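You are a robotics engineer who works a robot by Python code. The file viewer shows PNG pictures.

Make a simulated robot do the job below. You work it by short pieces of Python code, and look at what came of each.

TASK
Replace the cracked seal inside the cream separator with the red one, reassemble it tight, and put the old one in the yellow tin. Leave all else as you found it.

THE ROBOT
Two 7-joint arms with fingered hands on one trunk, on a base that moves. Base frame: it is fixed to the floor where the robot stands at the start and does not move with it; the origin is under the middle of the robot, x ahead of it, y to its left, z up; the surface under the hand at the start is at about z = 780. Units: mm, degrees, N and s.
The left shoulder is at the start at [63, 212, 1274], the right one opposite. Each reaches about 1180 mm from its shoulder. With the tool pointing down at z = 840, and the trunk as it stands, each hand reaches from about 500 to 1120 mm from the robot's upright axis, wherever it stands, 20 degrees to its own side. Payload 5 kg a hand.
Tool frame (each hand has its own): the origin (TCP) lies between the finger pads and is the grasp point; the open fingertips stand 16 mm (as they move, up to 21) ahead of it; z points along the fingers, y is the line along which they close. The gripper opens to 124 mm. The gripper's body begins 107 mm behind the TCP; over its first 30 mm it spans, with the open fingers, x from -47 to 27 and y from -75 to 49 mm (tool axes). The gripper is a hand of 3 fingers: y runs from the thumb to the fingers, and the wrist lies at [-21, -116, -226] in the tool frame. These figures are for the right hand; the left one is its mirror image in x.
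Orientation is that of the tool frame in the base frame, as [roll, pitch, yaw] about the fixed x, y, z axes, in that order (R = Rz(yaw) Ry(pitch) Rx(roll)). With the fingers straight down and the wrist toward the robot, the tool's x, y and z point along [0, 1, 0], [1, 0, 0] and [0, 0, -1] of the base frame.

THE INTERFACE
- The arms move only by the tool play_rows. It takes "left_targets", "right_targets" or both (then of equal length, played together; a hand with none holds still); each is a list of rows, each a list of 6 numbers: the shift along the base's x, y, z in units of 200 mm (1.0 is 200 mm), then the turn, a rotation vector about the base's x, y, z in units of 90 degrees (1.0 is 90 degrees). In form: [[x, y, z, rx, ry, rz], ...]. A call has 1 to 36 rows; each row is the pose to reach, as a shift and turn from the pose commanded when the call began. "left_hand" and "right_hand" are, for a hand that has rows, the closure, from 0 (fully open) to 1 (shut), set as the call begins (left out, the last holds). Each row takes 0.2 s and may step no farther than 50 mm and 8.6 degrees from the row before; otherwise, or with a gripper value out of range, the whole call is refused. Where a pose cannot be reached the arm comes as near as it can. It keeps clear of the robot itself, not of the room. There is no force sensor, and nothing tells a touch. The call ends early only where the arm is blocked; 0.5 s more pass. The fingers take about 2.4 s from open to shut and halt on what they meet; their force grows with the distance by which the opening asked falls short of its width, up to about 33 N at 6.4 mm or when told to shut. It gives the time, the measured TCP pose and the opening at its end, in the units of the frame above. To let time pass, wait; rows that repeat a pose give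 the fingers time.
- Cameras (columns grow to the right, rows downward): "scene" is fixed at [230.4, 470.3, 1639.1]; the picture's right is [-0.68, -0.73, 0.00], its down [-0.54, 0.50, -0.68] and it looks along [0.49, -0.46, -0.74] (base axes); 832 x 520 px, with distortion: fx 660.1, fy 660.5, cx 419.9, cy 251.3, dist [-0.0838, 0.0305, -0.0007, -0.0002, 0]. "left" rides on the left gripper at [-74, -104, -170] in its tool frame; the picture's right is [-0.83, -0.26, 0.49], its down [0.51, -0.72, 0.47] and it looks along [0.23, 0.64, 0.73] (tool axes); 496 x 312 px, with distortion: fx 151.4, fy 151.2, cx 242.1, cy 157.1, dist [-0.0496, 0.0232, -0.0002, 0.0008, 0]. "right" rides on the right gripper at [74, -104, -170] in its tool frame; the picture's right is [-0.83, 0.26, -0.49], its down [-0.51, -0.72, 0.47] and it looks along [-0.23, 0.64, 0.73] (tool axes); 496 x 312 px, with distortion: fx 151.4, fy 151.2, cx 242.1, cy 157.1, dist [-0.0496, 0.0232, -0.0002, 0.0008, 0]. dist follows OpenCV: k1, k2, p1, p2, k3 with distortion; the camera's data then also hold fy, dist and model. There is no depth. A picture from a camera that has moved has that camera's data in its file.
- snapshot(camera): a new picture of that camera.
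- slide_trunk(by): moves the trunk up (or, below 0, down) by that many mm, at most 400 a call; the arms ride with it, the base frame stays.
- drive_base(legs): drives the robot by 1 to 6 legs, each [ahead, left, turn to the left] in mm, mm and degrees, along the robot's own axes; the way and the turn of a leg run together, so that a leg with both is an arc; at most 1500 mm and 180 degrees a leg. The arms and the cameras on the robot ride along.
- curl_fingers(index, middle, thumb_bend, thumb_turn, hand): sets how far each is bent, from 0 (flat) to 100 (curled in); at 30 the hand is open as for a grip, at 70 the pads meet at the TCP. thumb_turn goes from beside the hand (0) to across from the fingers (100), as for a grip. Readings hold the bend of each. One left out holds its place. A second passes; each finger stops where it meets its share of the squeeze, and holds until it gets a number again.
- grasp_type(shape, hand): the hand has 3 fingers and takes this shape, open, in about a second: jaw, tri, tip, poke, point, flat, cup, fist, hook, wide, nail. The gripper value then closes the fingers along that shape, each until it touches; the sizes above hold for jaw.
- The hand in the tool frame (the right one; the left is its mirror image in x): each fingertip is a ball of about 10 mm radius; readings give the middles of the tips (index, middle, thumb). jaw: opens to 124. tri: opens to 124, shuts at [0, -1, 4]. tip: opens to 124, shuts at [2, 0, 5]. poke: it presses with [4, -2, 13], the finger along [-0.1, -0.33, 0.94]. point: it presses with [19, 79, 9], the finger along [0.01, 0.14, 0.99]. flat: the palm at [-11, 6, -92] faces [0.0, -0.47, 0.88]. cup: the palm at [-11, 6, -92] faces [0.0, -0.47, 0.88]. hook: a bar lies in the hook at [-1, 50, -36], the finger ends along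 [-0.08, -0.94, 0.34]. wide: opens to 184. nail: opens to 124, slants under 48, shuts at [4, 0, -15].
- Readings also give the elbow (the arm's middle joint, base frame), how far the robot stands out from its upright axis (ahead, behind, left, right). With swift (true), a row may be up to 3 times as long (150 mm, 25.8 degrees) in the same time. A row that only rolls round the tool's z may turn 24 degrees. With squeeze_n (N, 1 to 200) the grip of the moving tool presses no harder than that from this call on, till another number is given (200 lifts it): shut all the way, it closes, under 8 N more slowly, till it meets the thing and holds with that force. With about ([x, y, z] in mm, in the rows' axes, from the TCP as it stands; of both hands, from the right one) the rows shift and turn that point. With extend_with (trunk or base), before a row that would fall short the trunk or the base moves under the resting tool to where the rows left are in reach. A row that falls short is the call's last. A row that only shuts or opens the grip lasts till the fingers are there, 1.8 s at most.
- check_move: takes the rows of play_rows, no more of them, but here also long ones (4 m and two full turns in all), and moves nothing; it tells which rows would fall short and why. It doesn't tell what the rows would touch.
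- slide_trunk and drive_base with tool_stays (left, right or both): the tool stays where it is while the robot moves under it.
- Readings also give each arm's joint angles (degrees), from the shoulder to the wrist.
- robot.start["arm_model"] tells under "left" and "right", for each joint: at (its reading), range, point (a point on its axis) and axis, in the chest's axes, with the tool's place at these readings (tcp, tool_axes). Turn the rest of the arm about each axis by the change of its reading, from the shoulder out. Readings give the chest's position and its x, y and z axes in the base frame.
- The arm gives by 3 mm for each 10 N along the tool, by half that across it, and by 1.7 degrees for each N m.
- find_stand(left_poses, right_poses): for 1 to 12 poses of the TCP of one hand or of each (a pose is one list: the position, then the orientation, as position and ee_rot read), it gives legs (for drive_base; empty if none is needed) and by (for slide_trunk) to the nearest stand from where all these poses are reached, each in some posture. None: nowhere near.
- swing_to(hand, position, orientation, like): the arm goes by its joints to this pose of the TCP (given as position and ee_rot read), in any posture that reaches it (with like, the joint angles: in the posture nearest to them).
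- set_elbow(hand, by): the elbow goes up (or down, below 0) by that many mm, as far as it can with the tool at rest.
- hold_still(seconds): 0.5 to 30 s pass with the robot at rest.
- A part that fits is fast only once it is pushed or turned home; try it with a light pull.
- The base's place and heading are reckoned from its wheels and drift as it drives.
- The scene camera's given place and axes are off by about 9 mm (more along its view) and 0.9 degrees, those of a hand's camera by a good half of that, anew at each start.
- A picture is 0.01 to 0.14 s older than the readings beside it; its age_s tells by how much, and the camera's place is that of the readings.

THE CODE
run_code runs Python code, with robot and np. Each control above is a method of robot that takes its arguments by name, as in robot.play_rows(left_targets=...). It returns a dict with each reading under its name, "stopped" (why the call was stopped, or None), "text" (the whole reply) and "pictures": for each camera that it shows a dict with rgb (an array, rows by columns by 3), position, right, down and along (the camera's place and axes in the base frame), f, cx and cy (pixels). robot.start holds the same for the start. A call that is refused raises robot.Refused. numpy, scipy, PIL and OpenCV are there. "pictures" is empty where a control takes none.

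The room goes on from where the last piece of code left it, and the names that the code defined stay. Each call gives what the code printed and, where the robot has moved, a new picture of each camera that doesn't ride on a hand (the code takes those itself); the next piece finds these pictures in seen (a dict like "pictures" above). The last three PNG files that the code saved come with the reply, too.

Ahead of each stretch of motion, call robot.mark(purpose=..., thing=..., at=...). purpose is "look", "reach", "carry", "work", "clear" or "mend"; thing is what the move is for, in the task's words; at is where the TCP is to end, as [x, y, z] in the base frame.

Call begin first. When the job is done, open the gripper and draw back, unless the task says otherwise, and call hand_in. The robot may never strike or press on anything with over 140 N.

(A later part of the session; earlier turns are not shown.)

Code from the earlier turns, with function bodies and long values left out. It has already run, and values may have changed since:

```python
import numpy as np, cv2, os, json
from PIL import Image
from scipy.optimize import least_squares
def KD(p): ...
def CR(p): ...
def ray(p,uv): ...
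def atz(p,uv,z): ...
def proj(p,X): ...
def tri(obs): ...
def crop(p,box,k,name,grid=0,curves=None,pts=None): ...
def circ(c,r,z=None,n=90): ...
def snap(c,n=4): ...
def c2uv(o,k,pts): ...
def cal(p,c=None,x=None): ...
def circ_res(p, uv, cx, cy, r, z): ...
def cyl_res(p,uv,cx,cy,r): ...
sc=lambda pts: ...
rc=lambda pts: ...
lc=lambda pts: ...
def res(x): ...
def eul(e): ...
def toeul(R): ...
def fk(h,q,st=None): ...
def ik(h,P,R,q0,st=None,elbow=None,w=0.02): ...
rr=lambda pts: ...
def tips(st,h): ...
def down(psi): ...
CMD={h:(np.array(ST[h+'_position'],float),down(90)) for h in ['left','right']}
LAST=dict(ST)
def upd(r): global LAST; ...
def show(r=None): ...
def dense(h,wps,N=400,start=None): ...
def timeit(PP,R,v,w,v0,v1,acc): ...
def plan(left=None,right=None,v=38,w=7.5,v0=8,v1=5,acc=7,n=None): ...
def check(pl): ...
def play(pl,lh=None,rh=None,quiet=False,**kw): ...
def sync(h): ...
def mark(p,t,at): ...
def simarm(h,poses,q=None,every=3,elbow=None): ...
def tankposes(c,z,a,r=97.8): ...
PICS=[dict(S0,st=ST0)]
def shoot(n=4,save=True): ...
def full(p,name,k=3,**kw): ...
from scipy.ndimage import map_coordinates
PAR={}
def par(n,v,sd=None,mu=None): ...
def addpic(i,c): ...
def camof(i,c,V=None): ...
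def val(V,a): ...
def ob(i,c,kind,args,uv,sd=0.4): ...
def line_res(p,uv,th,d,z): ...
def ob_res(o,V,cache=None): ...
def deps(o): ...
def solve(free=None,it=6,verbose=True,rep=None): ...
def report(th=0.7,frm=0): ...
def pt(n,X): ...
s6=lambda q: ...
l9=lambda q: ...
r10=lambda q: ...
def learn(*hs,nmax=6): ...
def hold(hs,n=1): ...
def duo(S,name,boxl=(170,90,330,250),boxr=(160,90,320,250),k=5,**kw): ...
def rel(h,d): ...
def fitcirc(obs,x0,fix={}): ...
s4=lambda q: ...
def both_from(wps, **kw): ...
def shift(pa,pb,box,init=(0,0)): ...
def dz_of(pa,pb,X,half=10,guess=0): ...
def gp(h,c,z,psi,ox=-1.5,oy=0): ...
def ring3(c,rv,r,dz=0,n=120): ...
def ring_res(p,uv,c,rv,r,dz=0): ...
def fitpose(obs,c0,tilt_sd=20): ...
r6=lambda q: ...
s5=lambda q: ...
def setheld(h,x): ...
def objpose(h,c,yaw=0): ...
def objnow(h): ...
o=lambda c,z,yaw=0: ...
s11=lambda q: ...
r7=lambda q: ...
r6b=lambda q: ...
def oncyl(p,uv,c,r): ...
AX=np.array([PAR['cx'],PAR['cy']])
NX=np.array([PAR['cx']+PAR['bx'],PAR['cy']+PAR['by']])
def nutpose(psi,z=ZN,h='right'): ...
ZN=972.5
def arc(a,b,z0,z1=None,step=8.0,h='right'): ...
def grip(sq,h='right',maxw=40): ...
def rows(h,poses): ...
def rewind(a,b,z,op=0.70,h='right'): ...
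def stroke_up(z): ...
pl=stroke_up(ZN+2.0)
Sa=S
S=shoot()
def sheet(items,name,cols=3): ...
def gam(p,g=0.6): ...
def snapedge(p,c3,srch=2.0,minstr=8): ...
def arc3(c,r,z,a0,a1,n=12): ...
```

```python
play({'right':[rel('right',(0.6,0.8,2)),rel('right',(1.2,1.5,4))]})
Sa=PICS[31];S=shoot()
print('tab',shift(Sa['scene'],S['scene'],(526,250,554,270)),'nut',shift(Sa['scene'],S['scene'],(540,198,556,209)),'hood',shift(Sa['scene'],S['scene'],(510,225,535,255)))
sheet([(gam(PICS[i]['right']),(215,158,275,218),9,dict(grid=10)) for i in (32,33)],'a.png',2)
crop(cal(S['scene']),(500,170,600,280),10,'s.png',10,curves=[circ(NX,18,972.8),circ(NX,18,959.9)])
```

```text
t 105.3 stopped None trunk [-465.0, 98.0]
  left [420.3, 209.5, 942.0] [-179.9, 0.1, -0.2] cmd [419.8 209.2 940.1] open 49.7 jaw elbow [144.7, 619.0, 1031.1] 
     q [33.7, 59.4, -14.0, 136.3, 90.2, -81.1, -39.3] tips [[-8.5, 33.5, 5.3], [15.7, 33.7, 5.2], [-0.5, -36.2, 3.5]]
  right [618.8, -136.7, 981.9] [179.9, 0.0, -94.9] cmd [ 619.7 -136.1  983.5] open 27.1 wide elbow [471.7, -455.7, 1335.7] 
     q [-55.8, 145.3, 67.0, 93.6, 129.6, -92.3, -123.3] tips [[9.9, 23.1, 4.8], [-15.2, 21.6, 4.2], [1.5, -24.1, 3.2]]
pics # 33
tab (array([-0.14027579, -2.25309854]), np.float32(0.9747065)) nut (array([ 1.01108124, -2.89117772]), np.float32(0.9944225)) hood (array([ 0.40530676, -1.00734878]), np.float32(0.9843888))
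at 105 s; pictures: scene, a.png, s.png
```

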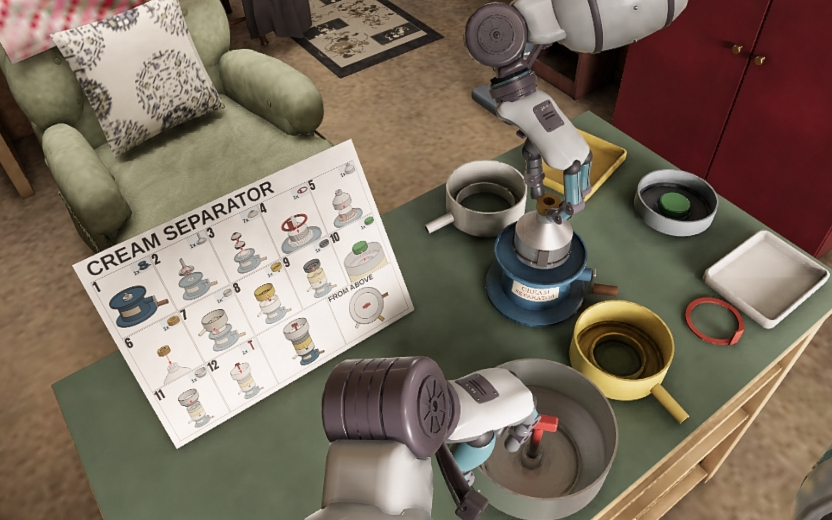

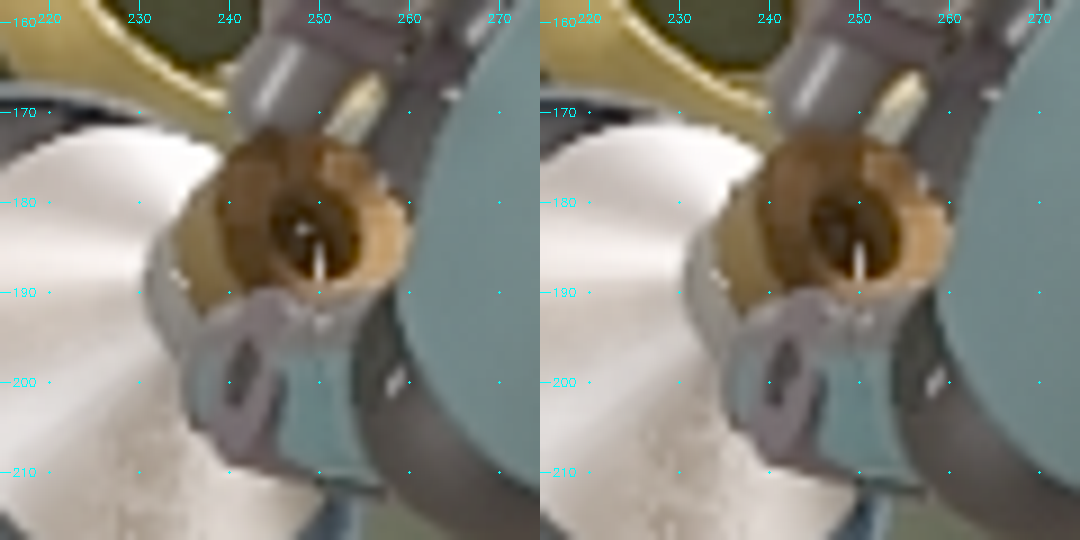

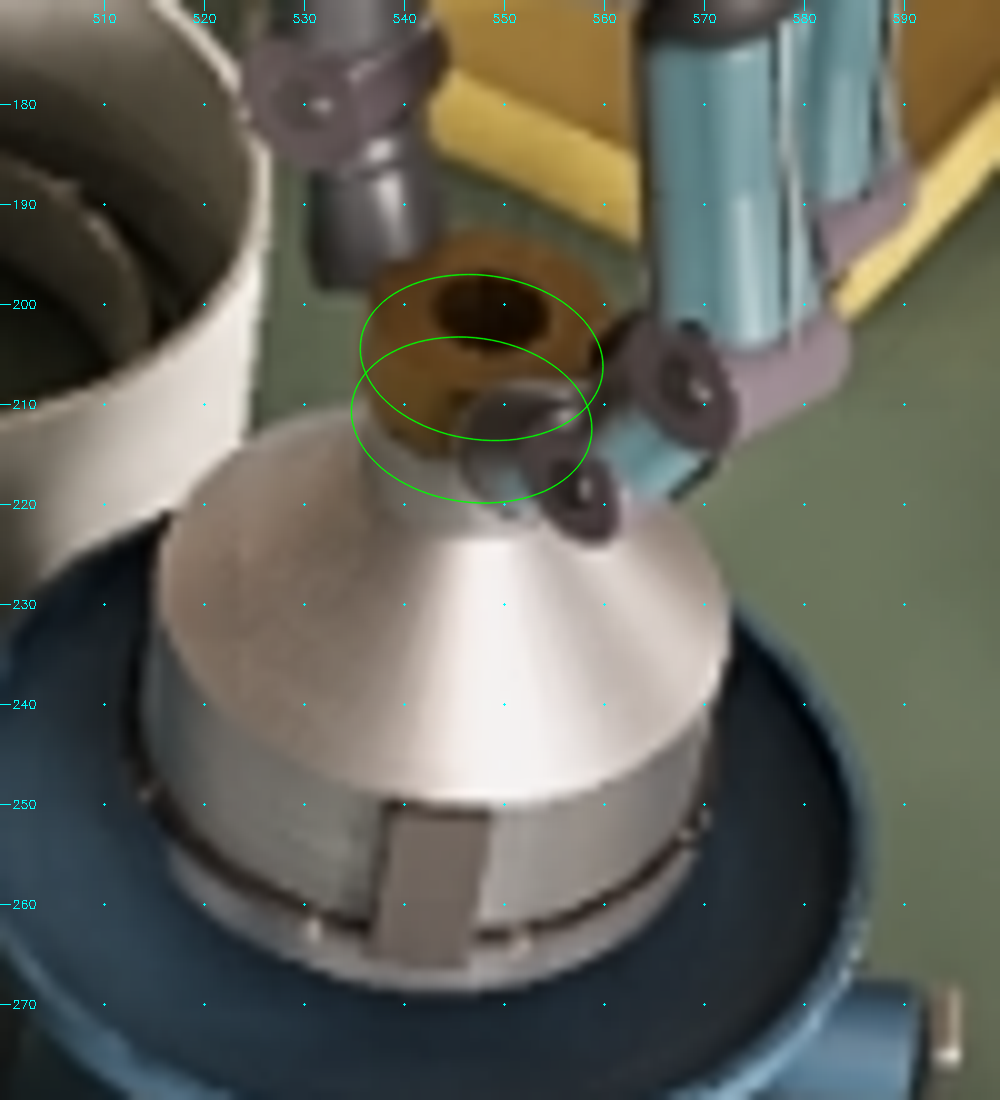

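```python
def nutpose(psi,z=ZN,h='right'): return gp(h,NX+[0.4,0],z,psi,ox=-0.3,oy=0.4)
mark('work','brass nut of the cream separator',nutpose(265,ZN+7)[0])
play(plan(right=[nutpose(265,977.0)],v=4,v0=3,v1=2),quiet=True)
rewind(265,50,ZN+3.5)
Sb=shoot(); print('reseated: tab',shift(PICS[28]['scene'],Sb['scene'],(526,250,554,270)))
grip(25); Sc=shoot()
pl=arc(50,265,ZN+3.5,ZN+5); n=len(pl['right'])
pl['right']=[(P+[0,0,3*max(0,(k-(n-5))/4)],R) for k,(P,R) in enumerate(pl['right'])]
if check(pl): play(pl)
Sa=PICS[31];S=shoot()
print('tab',shift(Sa['scene'],S['scene'],(526,250,554,270)),'nut',shift(Sa['scene'],S['scene'],(540,198,556,209)),'hood',shift(Sa['scene'],S['scene'],(510,225,535,255)))
sheet([(gam(q['right']),(215,158,275,218),9,dict(grid=10)) for q in (Sb,Sc,S)],'a.png',3)
crop(cal(S['scene']),(500,170,600,280),10,'s.png',10,curves=[circ(NX,18,972.8),circ(NX,18,959.9)])
```

```text
pics # 34
reseated: tab (array([-0.8846946 , -0.09535986]), np.float32(0.9886006))
gripped 28.9 [[8.2, 24.3, 4.8], [-15.3, 19.2, 3.7], [0.3, -25.0, 2.2]]
pics # 35
29 rows: every row is in reach
t 119.1 stopped None trunk [-465.0, 98.0]
  left [420.3, 209.5, 942.1] [-179.9, 0.0, -0.2] cmd [419.8 209.2 940.1] open 49.7 jaw elbow [143.4, 617.7, 1032.0] 
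     q [34.2, 59.5, -13.7, 136.5, 90.6, -81.3, -38.9] tips [[-8.5, 33.5, 5.3], [15.7, 33.7, 5.2], [-0.5, -36.2, 3.5]]
  right [619.8, -136.1, 979.0] [179.8, -0.2, -95.2] cmd [ 619.4 -135.9  980.5] open 26.6 wide elbow [471.2, -461.4, 1328.6] 
     q [-56.0, 145.2, 67.9, 93.6, 129.2, -92.8, -122.7] tips [[8.9, 24.0, 5.1], [-15.7, 19.2, 3.9], [0.3, -25.0, 2.2]]
pics # 36
tab (array([-0.20504541, -0.56094657]), np.float32(0.98523974)) nut (array([ 0.85932511, -2.12127272]), np.float32(0.9739622)) hood (array([0.07339975, 0.0277376 ]), np.float32(0.9730678))
at 119 s; pictures: scene, a.png, s.png
```

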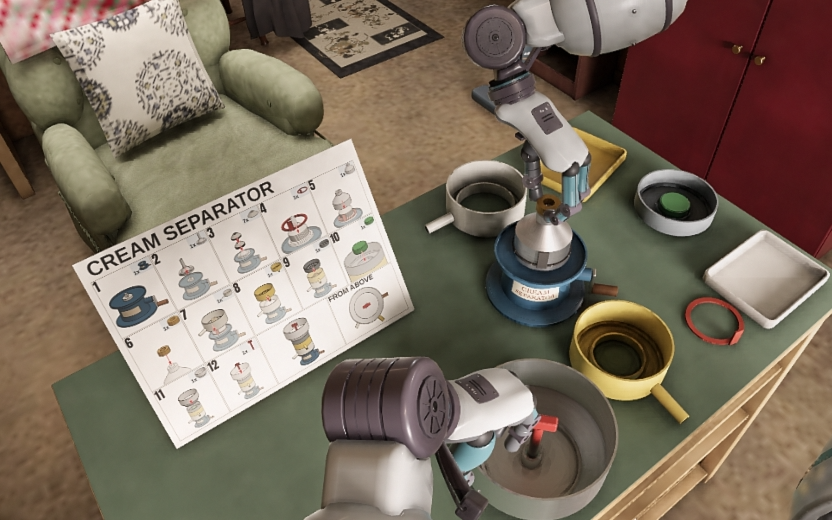

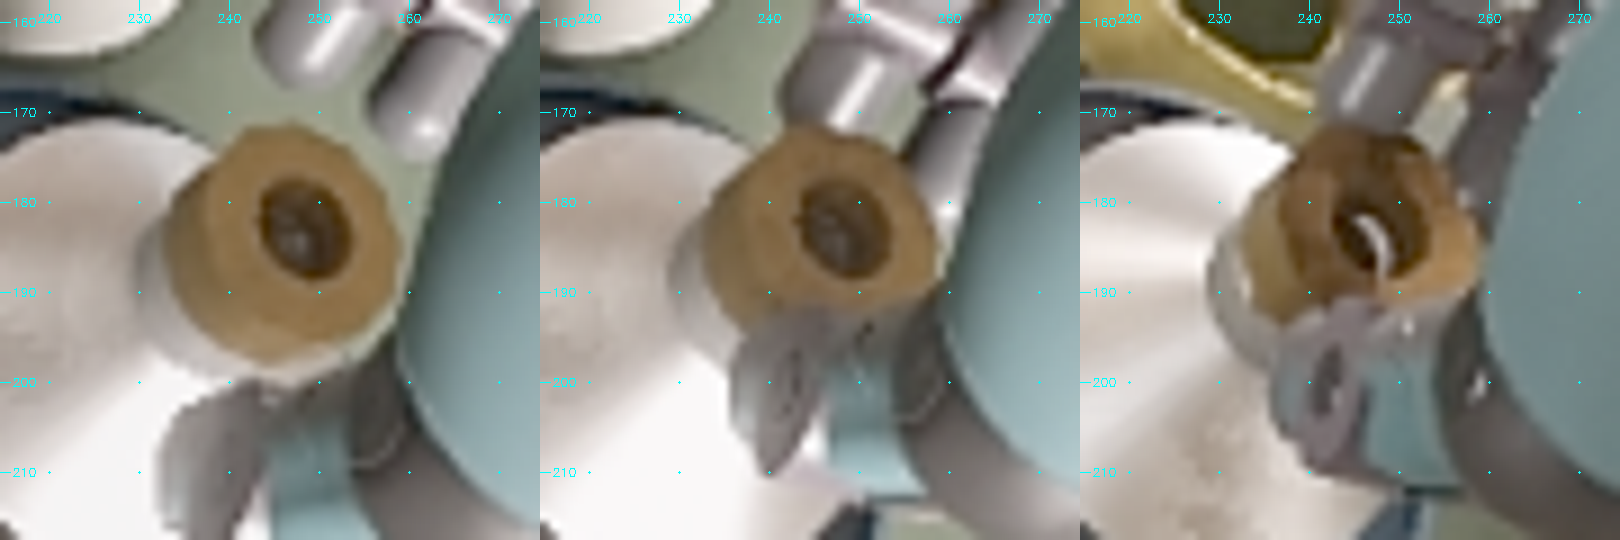

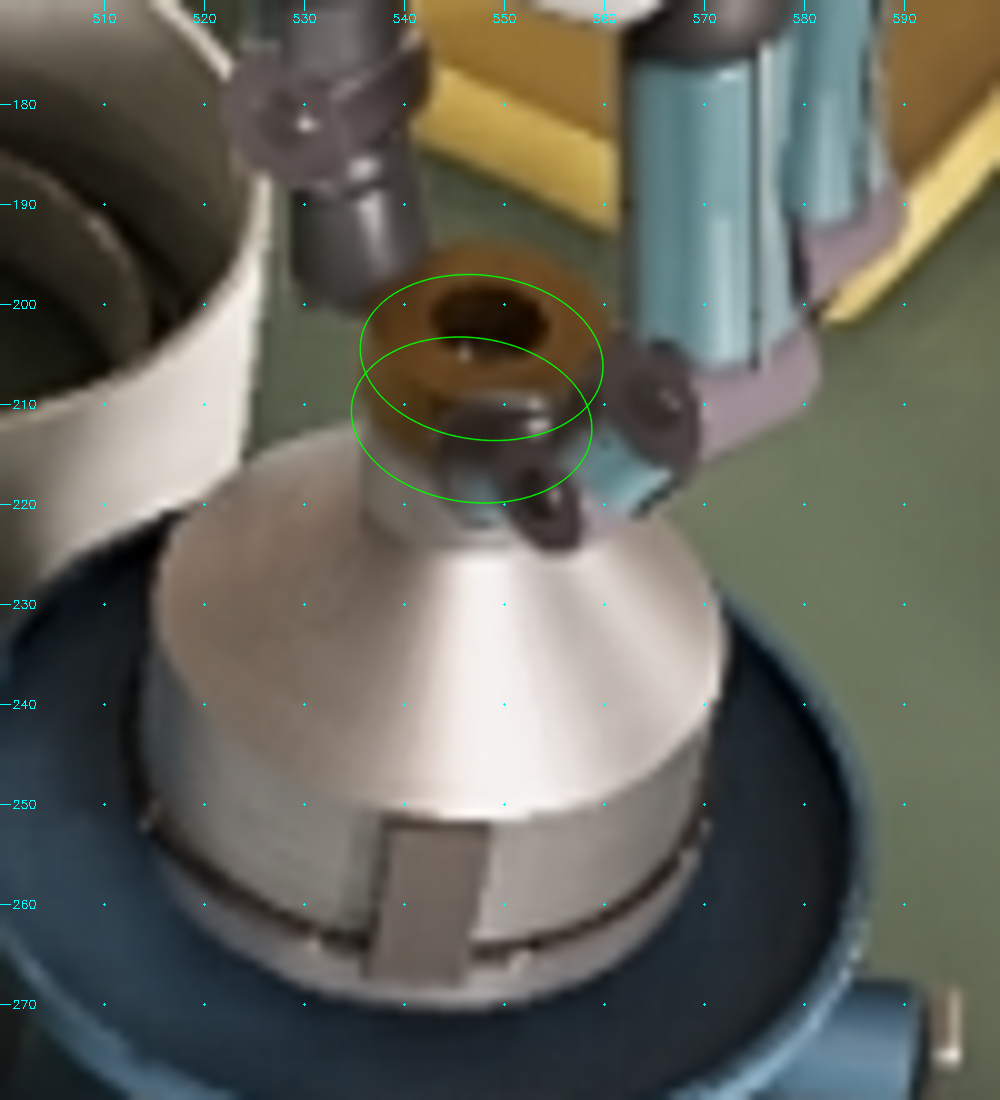

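```python
def bowlshift(pa,pb):
    return [shift(pa['scene'],pb['scene'],b)[0].round(2) for b in ((526,250,554,272),(520,258,562,274),(552,240,574,268))]
for i in (27,28,30,31,32,33,34,35,36): print(i,bowlshift(PICS[23],PICS[i]),shift(PICS[23]['scene'],PICS[i]['scene'],(540,198,556,209),(0,-2))[0].round(2) if i not in (28,34,35) else '',PICS[i]['st']['right_position'])
```

```text
27 [array([1.69, 0.21]), array([1.17, 0.02]), array([ 0.06, -0.  ])] [-0.36 -0.29] [619.6, -137.5, 974.3]
28 [array([1.63, 0.12]), array([ 1.15, -0.11]), array([ 0.07, -0.05])]  [620.0, -133.4, 976.5]
30 [array([1.7, 0.1]), array([ 1.19, -0.16]), array([ 0.02, -0.07])] [-0.29 -0.91] [619.1, -137.9, 976.6]
31 [array([ 1.7 , -0.18]), array([ 1.19, -0.25]), array([-0.08, -0.12])] [-0.26 -1.16] [619.2, -138.6, 977.6]
32 [array([ 1.66, -0.64]), array([ 1.19, -0.65]), array([ 0.42, -0.46])] [ 1.63 -2.39] [618.0, -139.7, 977.9]
33 [array([ 1.77, -2.25]), array([ 1.38, -2.29]), array([ 0.44, -2.09])] [ 0.71 -4.16] [618.8, -136.7, 981.9]
34 [array([0.8 , 0.04]), array([ 0.54, -0.08]), array([-0.08, -0.02])]  [618.3, -136.0, 977.2]
35 [array([0.82, 0.05]), array([ 0.55, -0.09]), array([-0.09, -0.01])]  [618.2, -136.2, 976.9]
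36 [array([ 1.7 , -0.57]), array([ 0.82, -0.47]), array([ 0.14, -0.46])] [ 0.57 -3.26] [619.8, -136.1, 979.0]
at 119 s; pictures: none, as the robot has not moved
```

```python
def stroke_loosen(z,a0,lo=42,hi=272):
    rewind(a0,lo,z); Sb=shoot(); grip(25)
    pl=arc(lo,hi,z,z+1.6); n=len(pl['right'])
    pl['right']=[(P+[0,0,3.5*max(0,(k-(n-5))/4)],R) for k,(P,R) in enumerate(pl['right'])]
    if check(pl): play(pl)
    S=shoot()
    print('rest',bowlshift(PICS[23],Sb),'now',bowlshift(PICS[23],S),'nut',shift(PICS[23]['scene'],S['scene'],(540,198,556,209),(0,-4))[0].round(2))
    sheet([(gam(q['right']),(215,158,275,218),9,dict(grid=10)) for q in (Sb,S)],'a.png',2)
    crop(cal(S['scene']),(500,170,600,280),10,'s.png',10,curves=[circ(NX,18,972.8),circ(NX,18,959.9)])
    return S
mark('work','brass nut of the cream separator',nutpose(272,ZN+10)[0])
S=stroke_loosen(ZN+5,265)
```

```text
pics # 37
gripped 29.5 [[9.1, 23.5, 5.2], [-15.9, 20.4, 5.2], [-0.1, -25.9, 2.5]]
30 rows: every row is in reach
t 131.8 stopped None trunk [-465.0, 98.0]
  left [420.6, 209.6, 942.1] [-179.9, 0.1, -0.1] cmd [419.8 209.2 940.1] open 49.7 jaw elbow [137.7, 617.8, 1035.0] 
     q [33.4, 59.1, -13.9, 136.2, 90.0, -81.3, -39.4] tips [[-8.5, 33.5, 5.3], [15.7, 33.7, 5.2], [-0.5, -36.2, 3.5]]
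  right [619.5, -135.5, 979.9] [179.7, 0.3, -88.2] cmd [ 619.5 -135.8  982.6] open 25.6 wide elbow [473.4, -450.8, 1328.9] 
     q [-57.4, 146.3, 68.8, 93.3, 126.8, -95.8, -127.6] tips [[8.5, 23.2, 4.8], [-16.0, 19.8, 4.7], [0.9, -24.2, 2.7]]
pics # 38
rest [array([1.34, 0.13]), array([0.68, 0.04]), array([0.02, 0.  ])] now [array([ 1.57, -0.24]), array([ 1.06, -0.28]), array([-0.19, -0.23])] nut [-0.28 -3.37]
at 132 s; pictures: scene, a.png, s.png
```

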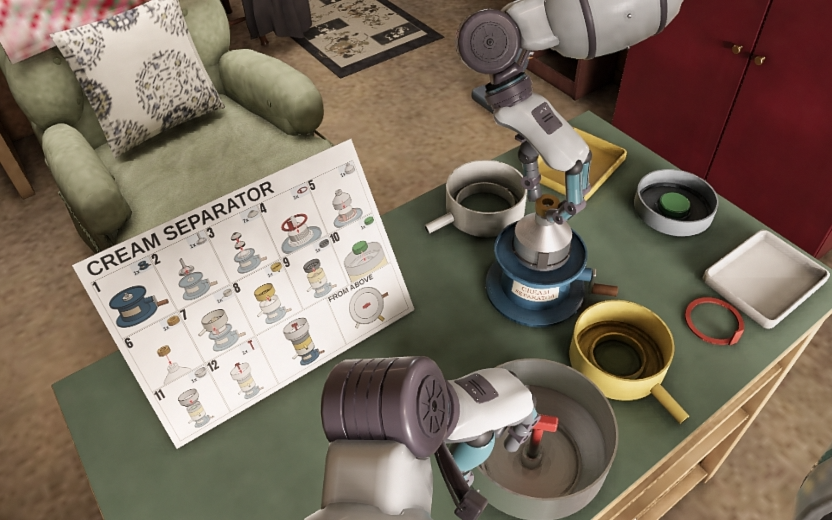

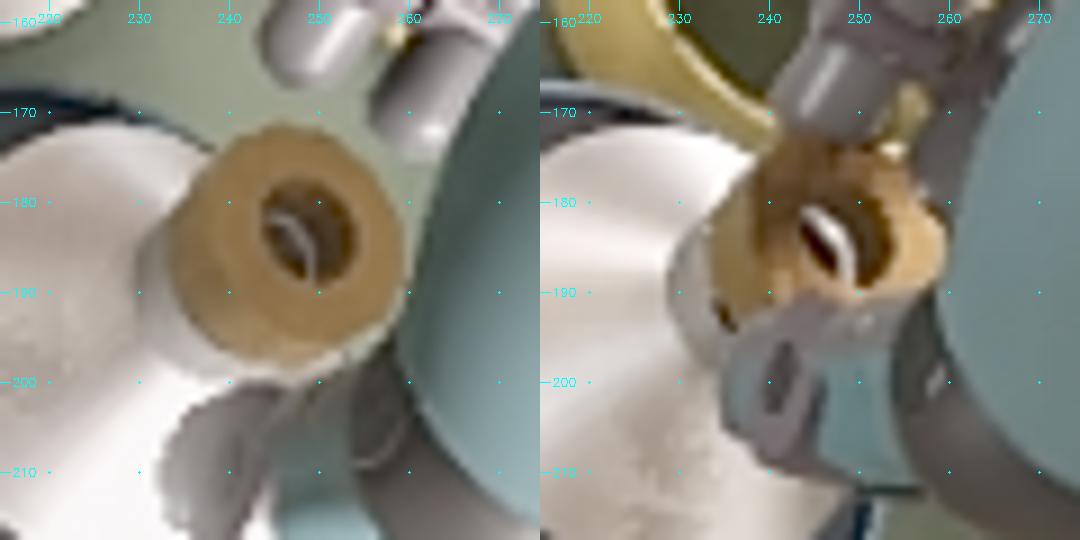

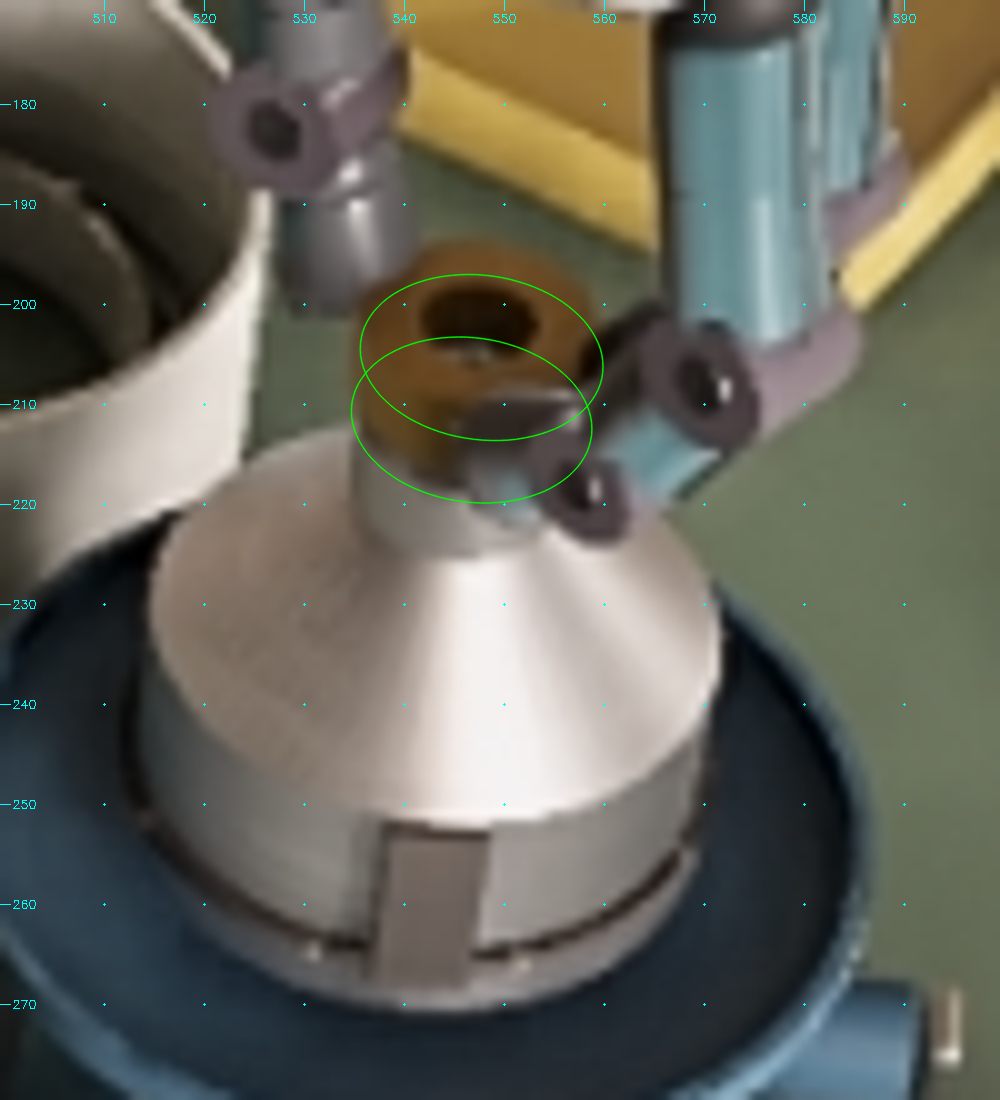

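```python
def holefit(i,guess):
    p=cal(PICS[i]['right']); 
    # hood shoulder gives the axis in this picture
    c=NX.copy(); 
    for _ in range(2):
        uv=snapedge(p,arc3(c,43.9,917.2,*(np.array([-10,150])+PICS[i]['st']['right_ee_rot'][2]-60),n=24),srch=2.0)
        s_=least_squares(lambda x:circ_res(p,uv,x[0],x[1],43.9,917.2),c,loss='soft_l1',f_scale=.3); c=s_.x
    z=guess
    for _ in range(3):
        uv2=snapedge(p,arc3(c if _==0 else c2,8.3,z,0,350,30),srch=1.5,minstr=4)
        f=lambda x:np.r_[circ_res(p,uv2,x[0],x[1],x[3],x[2]),(x[:2]-c)/0.15]
        s2=least_squares(f,np.r_[c,z,8.3],loss='soft_l1',f_scale=.3); z=s2.x[2]; c2=s2.x[:2]
    print(i,'axis',c.round(1),'n',len(uv),'rms',round(np.std(s_.fun),2),'nut top',round(z,1),'bore r',round(s2.x[3],1),'n',len(uv2),'rms',round(np.std(s2.fun),2))
for i,g_ in ((24,973),(28,974.5),(34,977),(37,978.5),(38,979.5)): holefit(i,g_)
sheet([(gam(PICS[i]['right'],0.5),(236,171,260,195),20,dict()) for i in (24,28,34,37,36,38)],'a.png')
```

```text
24 axis [ 618.1 -136.5] n 24 rms 0.13 nut top 973.6 bore r 8.5 n 30 rms 0.1
28 axis [ 617.8 -135.1] n 24 rms 0.19 nut top 975.3 bore r 8.6 n 30 rms 0.12
34 axis [ 617.5 -135.8] n 24 rms 0.16 nut top 977.8 bore r 8.5 n 30 rms 0.07
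37 axis [ 618.5 -137. ] n 24 rms 0.14 nut top 979.0 bore r 8.6 n 30 rms 0.17
38 axis [ 616.3 -134.5] n 24 rms 0.19 nut top 981.8 bore r 7.6 n 29 rms 0.83
at 132 s; pictures: a.png
```

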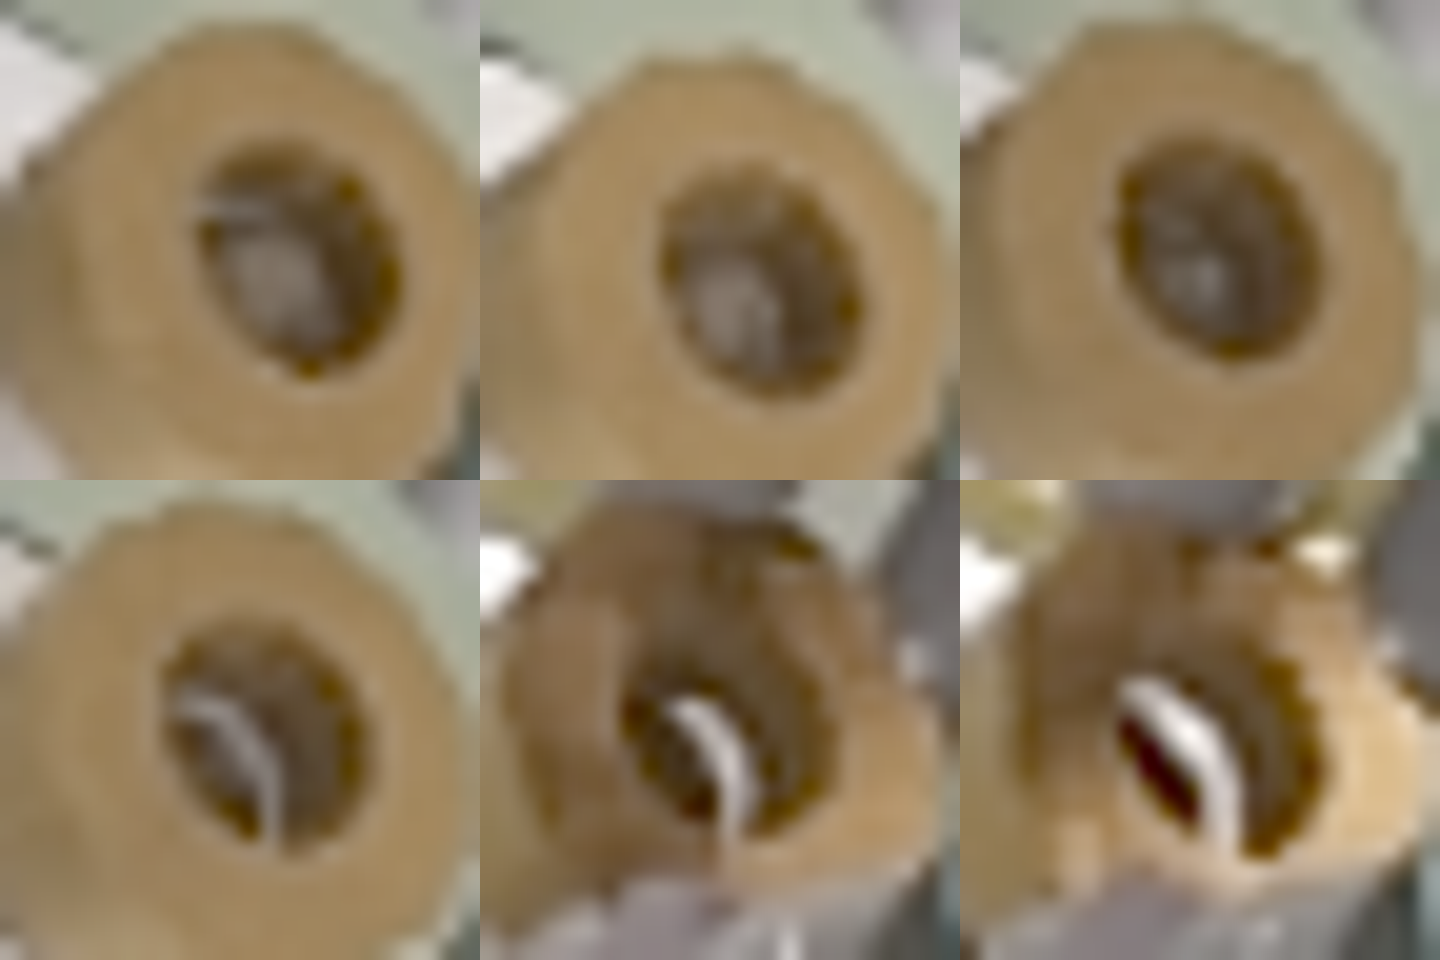

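```python
mark('work','brass nut of the cream separator',nutpose(270,ZN+11)[0])
S=stroke_loosen(ZN+6.3,272,lo=45,hi=268)
holefit(len(PICS)-2,980)
```

```text
pics # 39
gripped 30.2 [[7.9, 24.9, 5.3], [-14.9, 20.2, 5.4], [0.1, -30.5, 3.9]]
30 rows: every row is in reach
t 144.7 stopped None trunk [-465.0, 98.0]
  left [420.2, 209.4, 942.1] [-179.9, 0.0, -0.1] cmd [419.8 209.2 940.1] open 49.7 jaw elbow [140.9, 618.5, 1031.5] 
     q [33.7, 59.2, -13.7, 136.3, 90.2, -81.3, -39.2] tips [[-8.5, 33.5, 5.3], [15.7, 33.7, 5.2], [-0.5, -36.2, 3.5]]
  right [618.2, -137.6, 984.8] [179.9, 0.1, -92.1] cmd [ 619.5 -135.9  983.9] open 24.6 wide elbow [470.6, -458.2, 1327.9] 
     q [-56.9, 145.3, 69.2, 93.7, 127.8, -94.6, -124.4] tips [[8.7, 22.6, 5.6], [-15.1, 18.9, 5.2], [-0.1, -27.0, 2.5]]
pics # 40
rest [array([1.53, 0.12]), array([ 1.1 , -0.09]), array([ 0.05, -0.04])] now [array([1.54, 0.1 ]), array([ 1.07, -0.09]), array([ 0.02, -0.06])] nut [-0.21 -6.39]
39 axis [ 618.3 -136.3] n 24 rms 0.12 nut top 980.1 bore r 8.5 n 30 rms 0.21
at 145 s; pictures: scene, a.png, s.png
```

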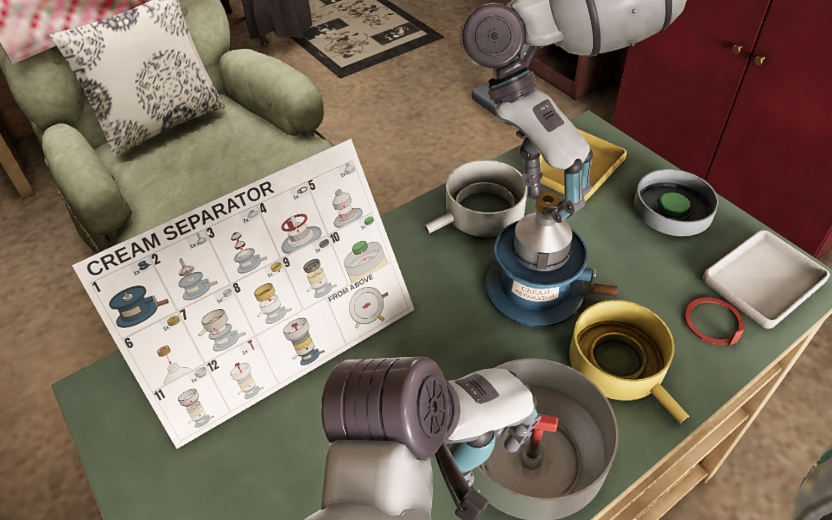

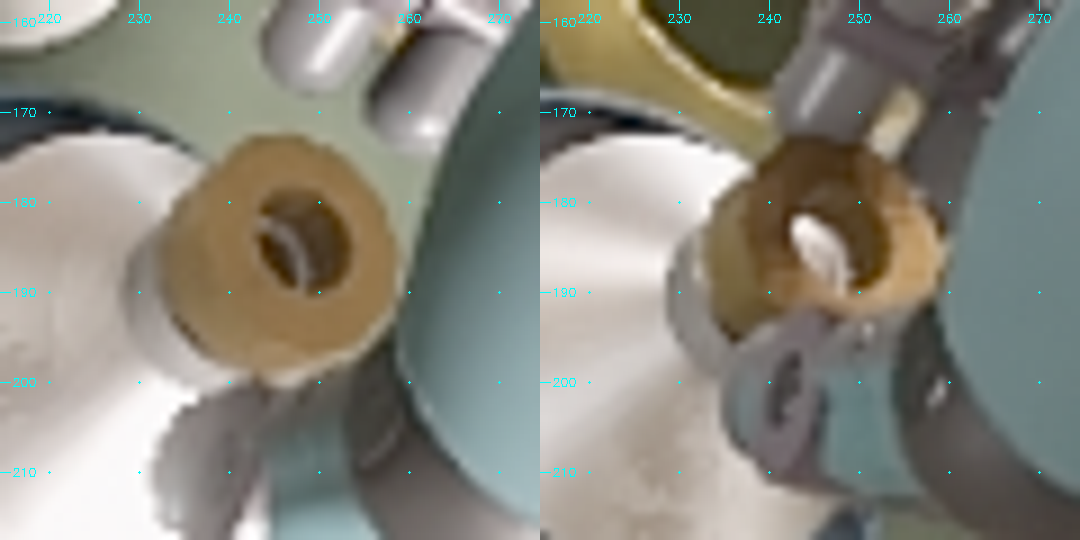

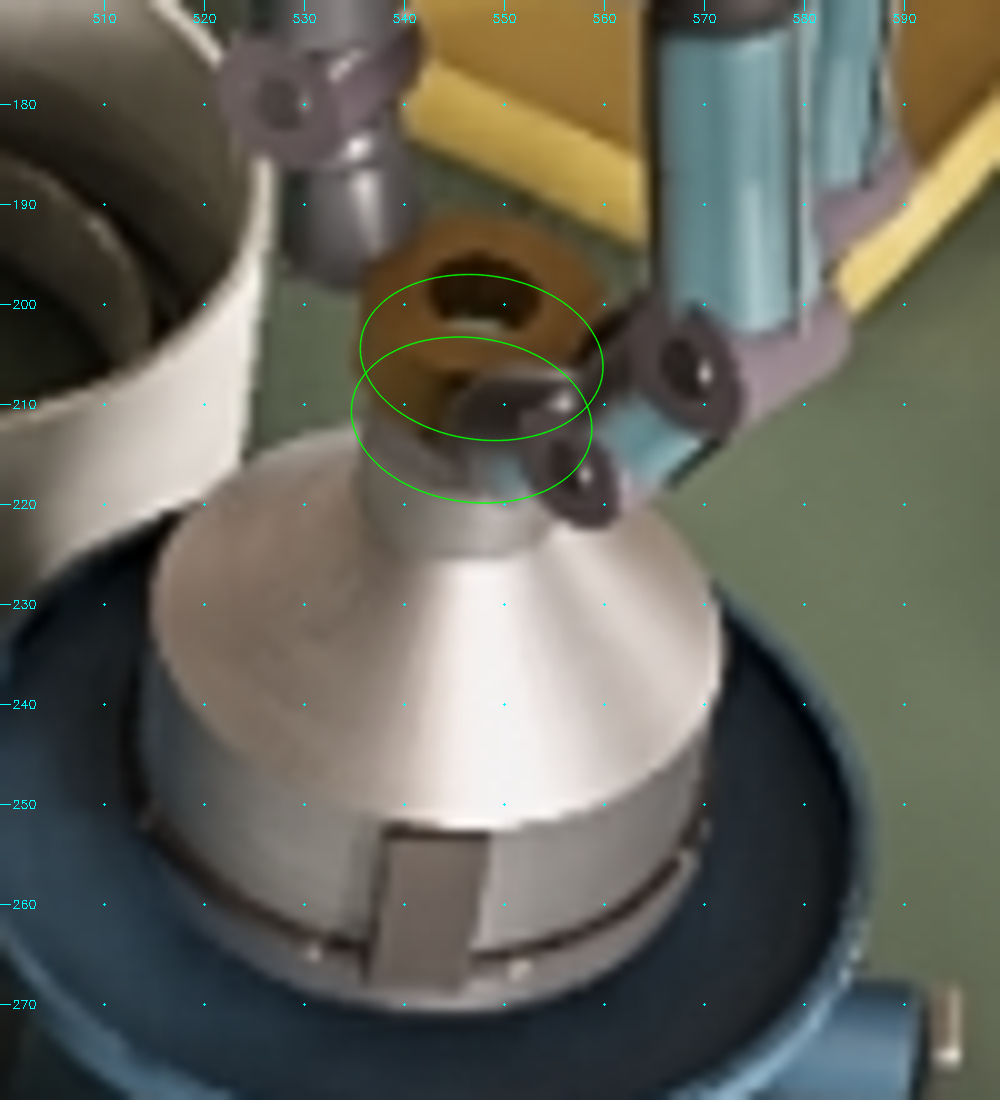

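```python
NSPOT=np.array([645.,-290.]); NPSI=180
P0=CMD['right'][0].copy(); NUT_FREE=(P0.copy(),CMD['right'][1].copy()); NUT_PIC=len(PICS)-1
pl=plan(right=[(P0+[0,0,25],None),((632,-215,1000),230),(np.r_[NSPOT+[0,6],920],195),(np.r_[NSPOT,850],NPSI),(np.r_[NSPOT,796.5],NPSI)],v=30,v0=4,v1=2,acc=4)
if check(pl):
    mark('carry','brass nut of the cream separator',pl['right'][-1][0])
    play(pl)
    S=shoot()
    sheet([(gam(q['right']),(205,148,285,228),7,dict(grid=10)) for q in (PICS[NUT_PIC],S)],'a.png',2)
    crop(cal(S['scene']),(490,170,660,290),8,'s.png',10)
```

```text
21 rows: every row is in reach
t 149.2 stopped None trunk [-465.0, 98.0]
  left [420.3, 209.5, 942.2] [-179.9, 0.0, -0.1] cmd [419.8 209.2 940.1] open 49.7 jaw elbow [140.5, 620.0, 1028.8] 
     q [34.1, 59.3, -13.5, 136.5, 90.5, -81.5, -39.0] tips [[-8.5, 33.5, 5.3], [15.7, 33.7, 5.2], [-0.5, -36.2, 3.5]]
  right [643.7, -288.4, 797.8] [-179.8, 0.0, 179.8] cmd [ 645.  -290.   796.5] open 24.8 wide elbow [358.1, -591.9, 1279.4] 
     q [-59.8, 124.2, 49.6, 94.4, 138.3, -40.4, -86.0] tips [[7.8, 22.0, 5.4], [-16.5, 18.0, 4.6], [-0.1, -27.0, 2.5]]
pics # 41
at 149 s; pictures: scene, a.png, s.png
```

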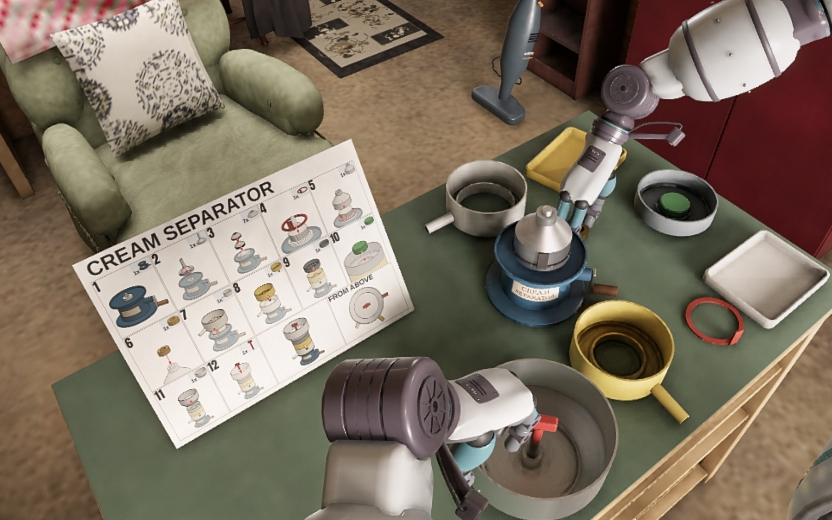

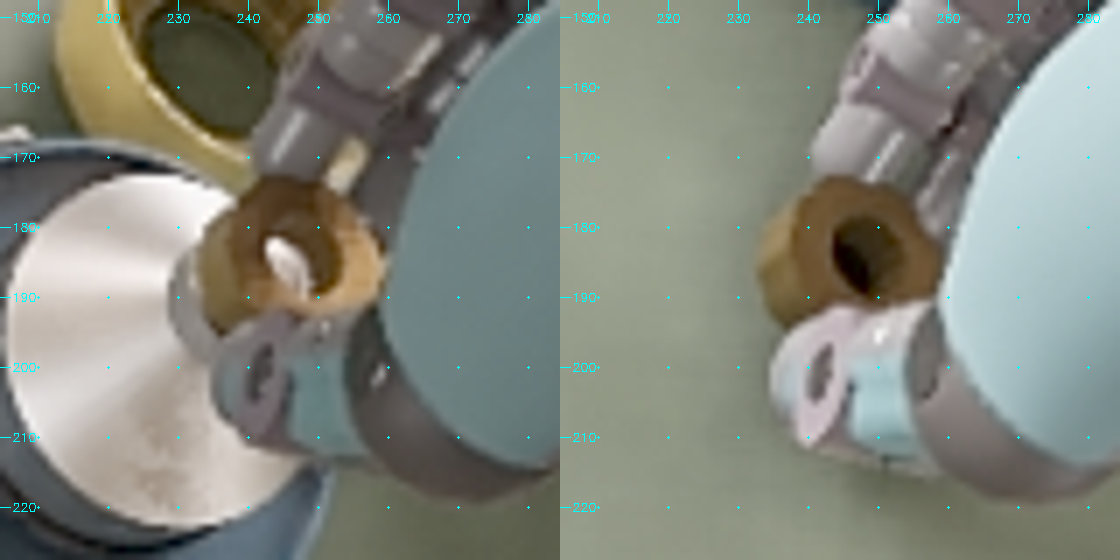

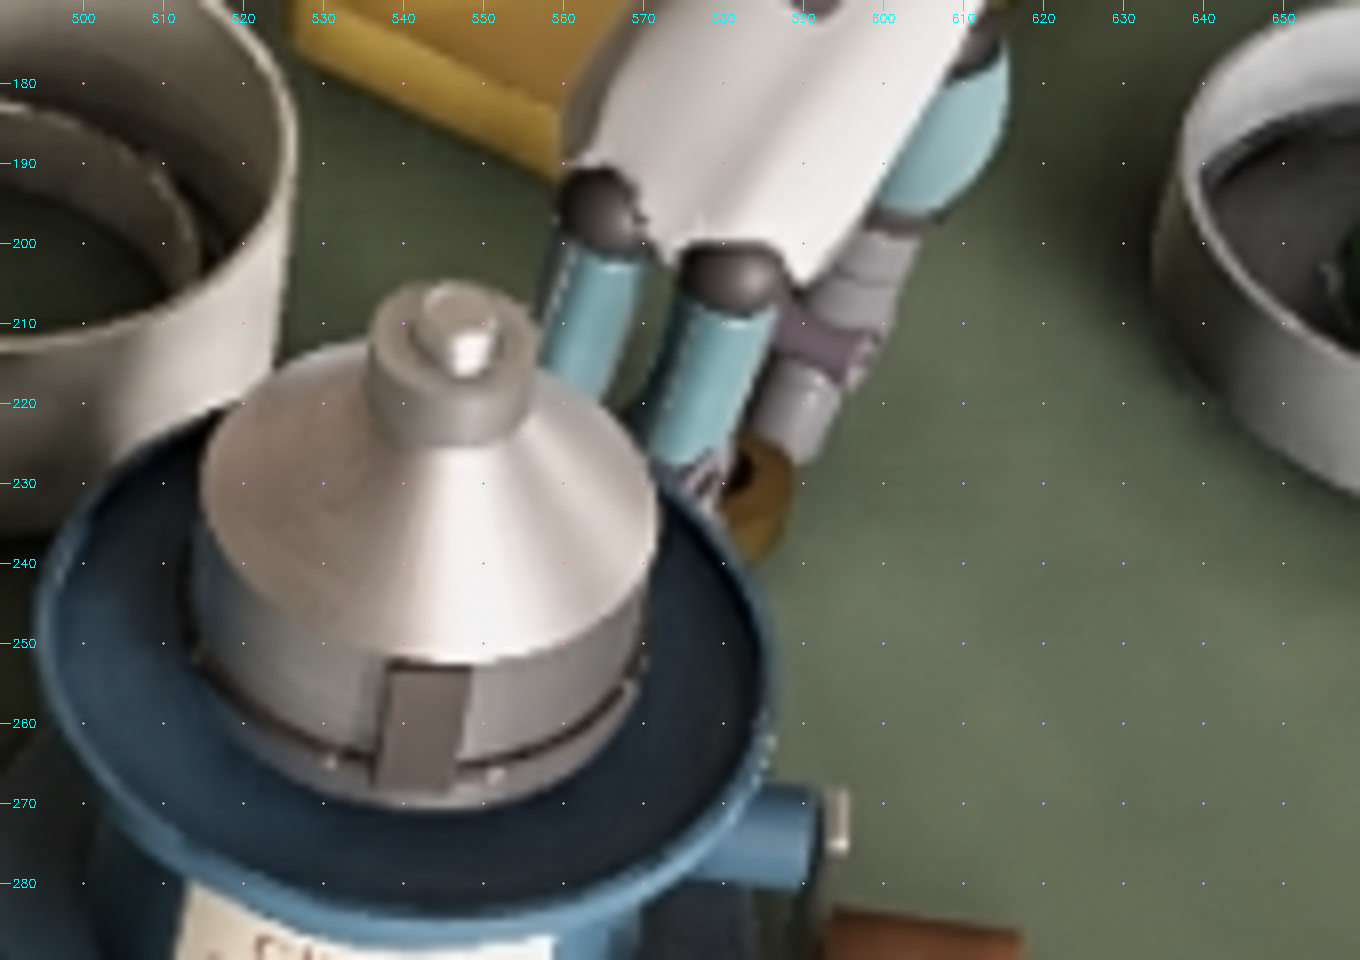

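```python
NUT_REST=(CMD['right'][0].copy(),CMD['right'][1].copy())
mark('clear','brass nut of the cream separator',CMD['right'][0]+[0,0,40])
play({'right':[rel('right',(0,0,0)),rel('right',(0,0,0.5))]},rh=0.68,quiet=True)
Sn=shoot(); NUT_REST_PIC=len(PICS)-1
HPSI=150
HX=NX+[-0.3,-0.2]
def hoodpose(c,z,psi): return gp('right',c,z,psi,ox=-0.8,oy=0.3)
g=hoodpose(HX,959.0,HPSI); P0=CMD['right'][0].copy()
pl=plan(right=[(P0+[0,0,60],None),((640,-265,960),170),((624,-170,1012),155),(g[0]+[0,0,40],HPSI),g],v0=8)
if check(pl):
    mark('reach','bowl hood of the cream separator',g[0])
    play(pl); 
    S=shoot()
    sheet([(gam(Sn['right']),(205,148,285,228),8,dict(grid=10)),(cal(S['right']),(205,148,285,228),8,dict(grid=10,curves=[circ(HX,16,959.9)],pts=list(tips(LAST,'right'))))],'a.png',2)
    crop(cal(S['scene']),(490,150,660,290),7,'s.png',10,curves=[circ(NSPOT,18,796.5)])
```

```text
pics # 42
14 rows: every row is in reach
t 154.6 stopped None trunk [-465.0, 98.0]
  left [419.8, 209.7, 941.7] [-179.8, 0.2, -0.1] cmd [419.8 209.2 940.1] open 49.7 jaw elbow [138.7, 619.3, 1028.4] 
     q [34.1, 59.3, -13.5, 136.5, 90.5, -81.5, -38.9] tips [[-8.5, 33.5, 5.3], [15.7, 33.7, 5.2], [-0.5, -36.2, 3.5]]
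  right [617.2, -136.0, 958.2] [-179.9, 0.0, 149.9] cmd [ 617.5 -135.6  959. ] open 59.1 wide elbow [375.9, -518.1, 1471.8] 
     q [-28.4, 138.2, 29.0, 120.0, 102.6, -11.9, -2.3] tips [[8.7, 39.6, 5.3], [-14.2, 39.1, 4.4], [0.9, -41.1, 3.7]]
pics # 43
at 155 s; pictures: scene, a.png, s.png
```

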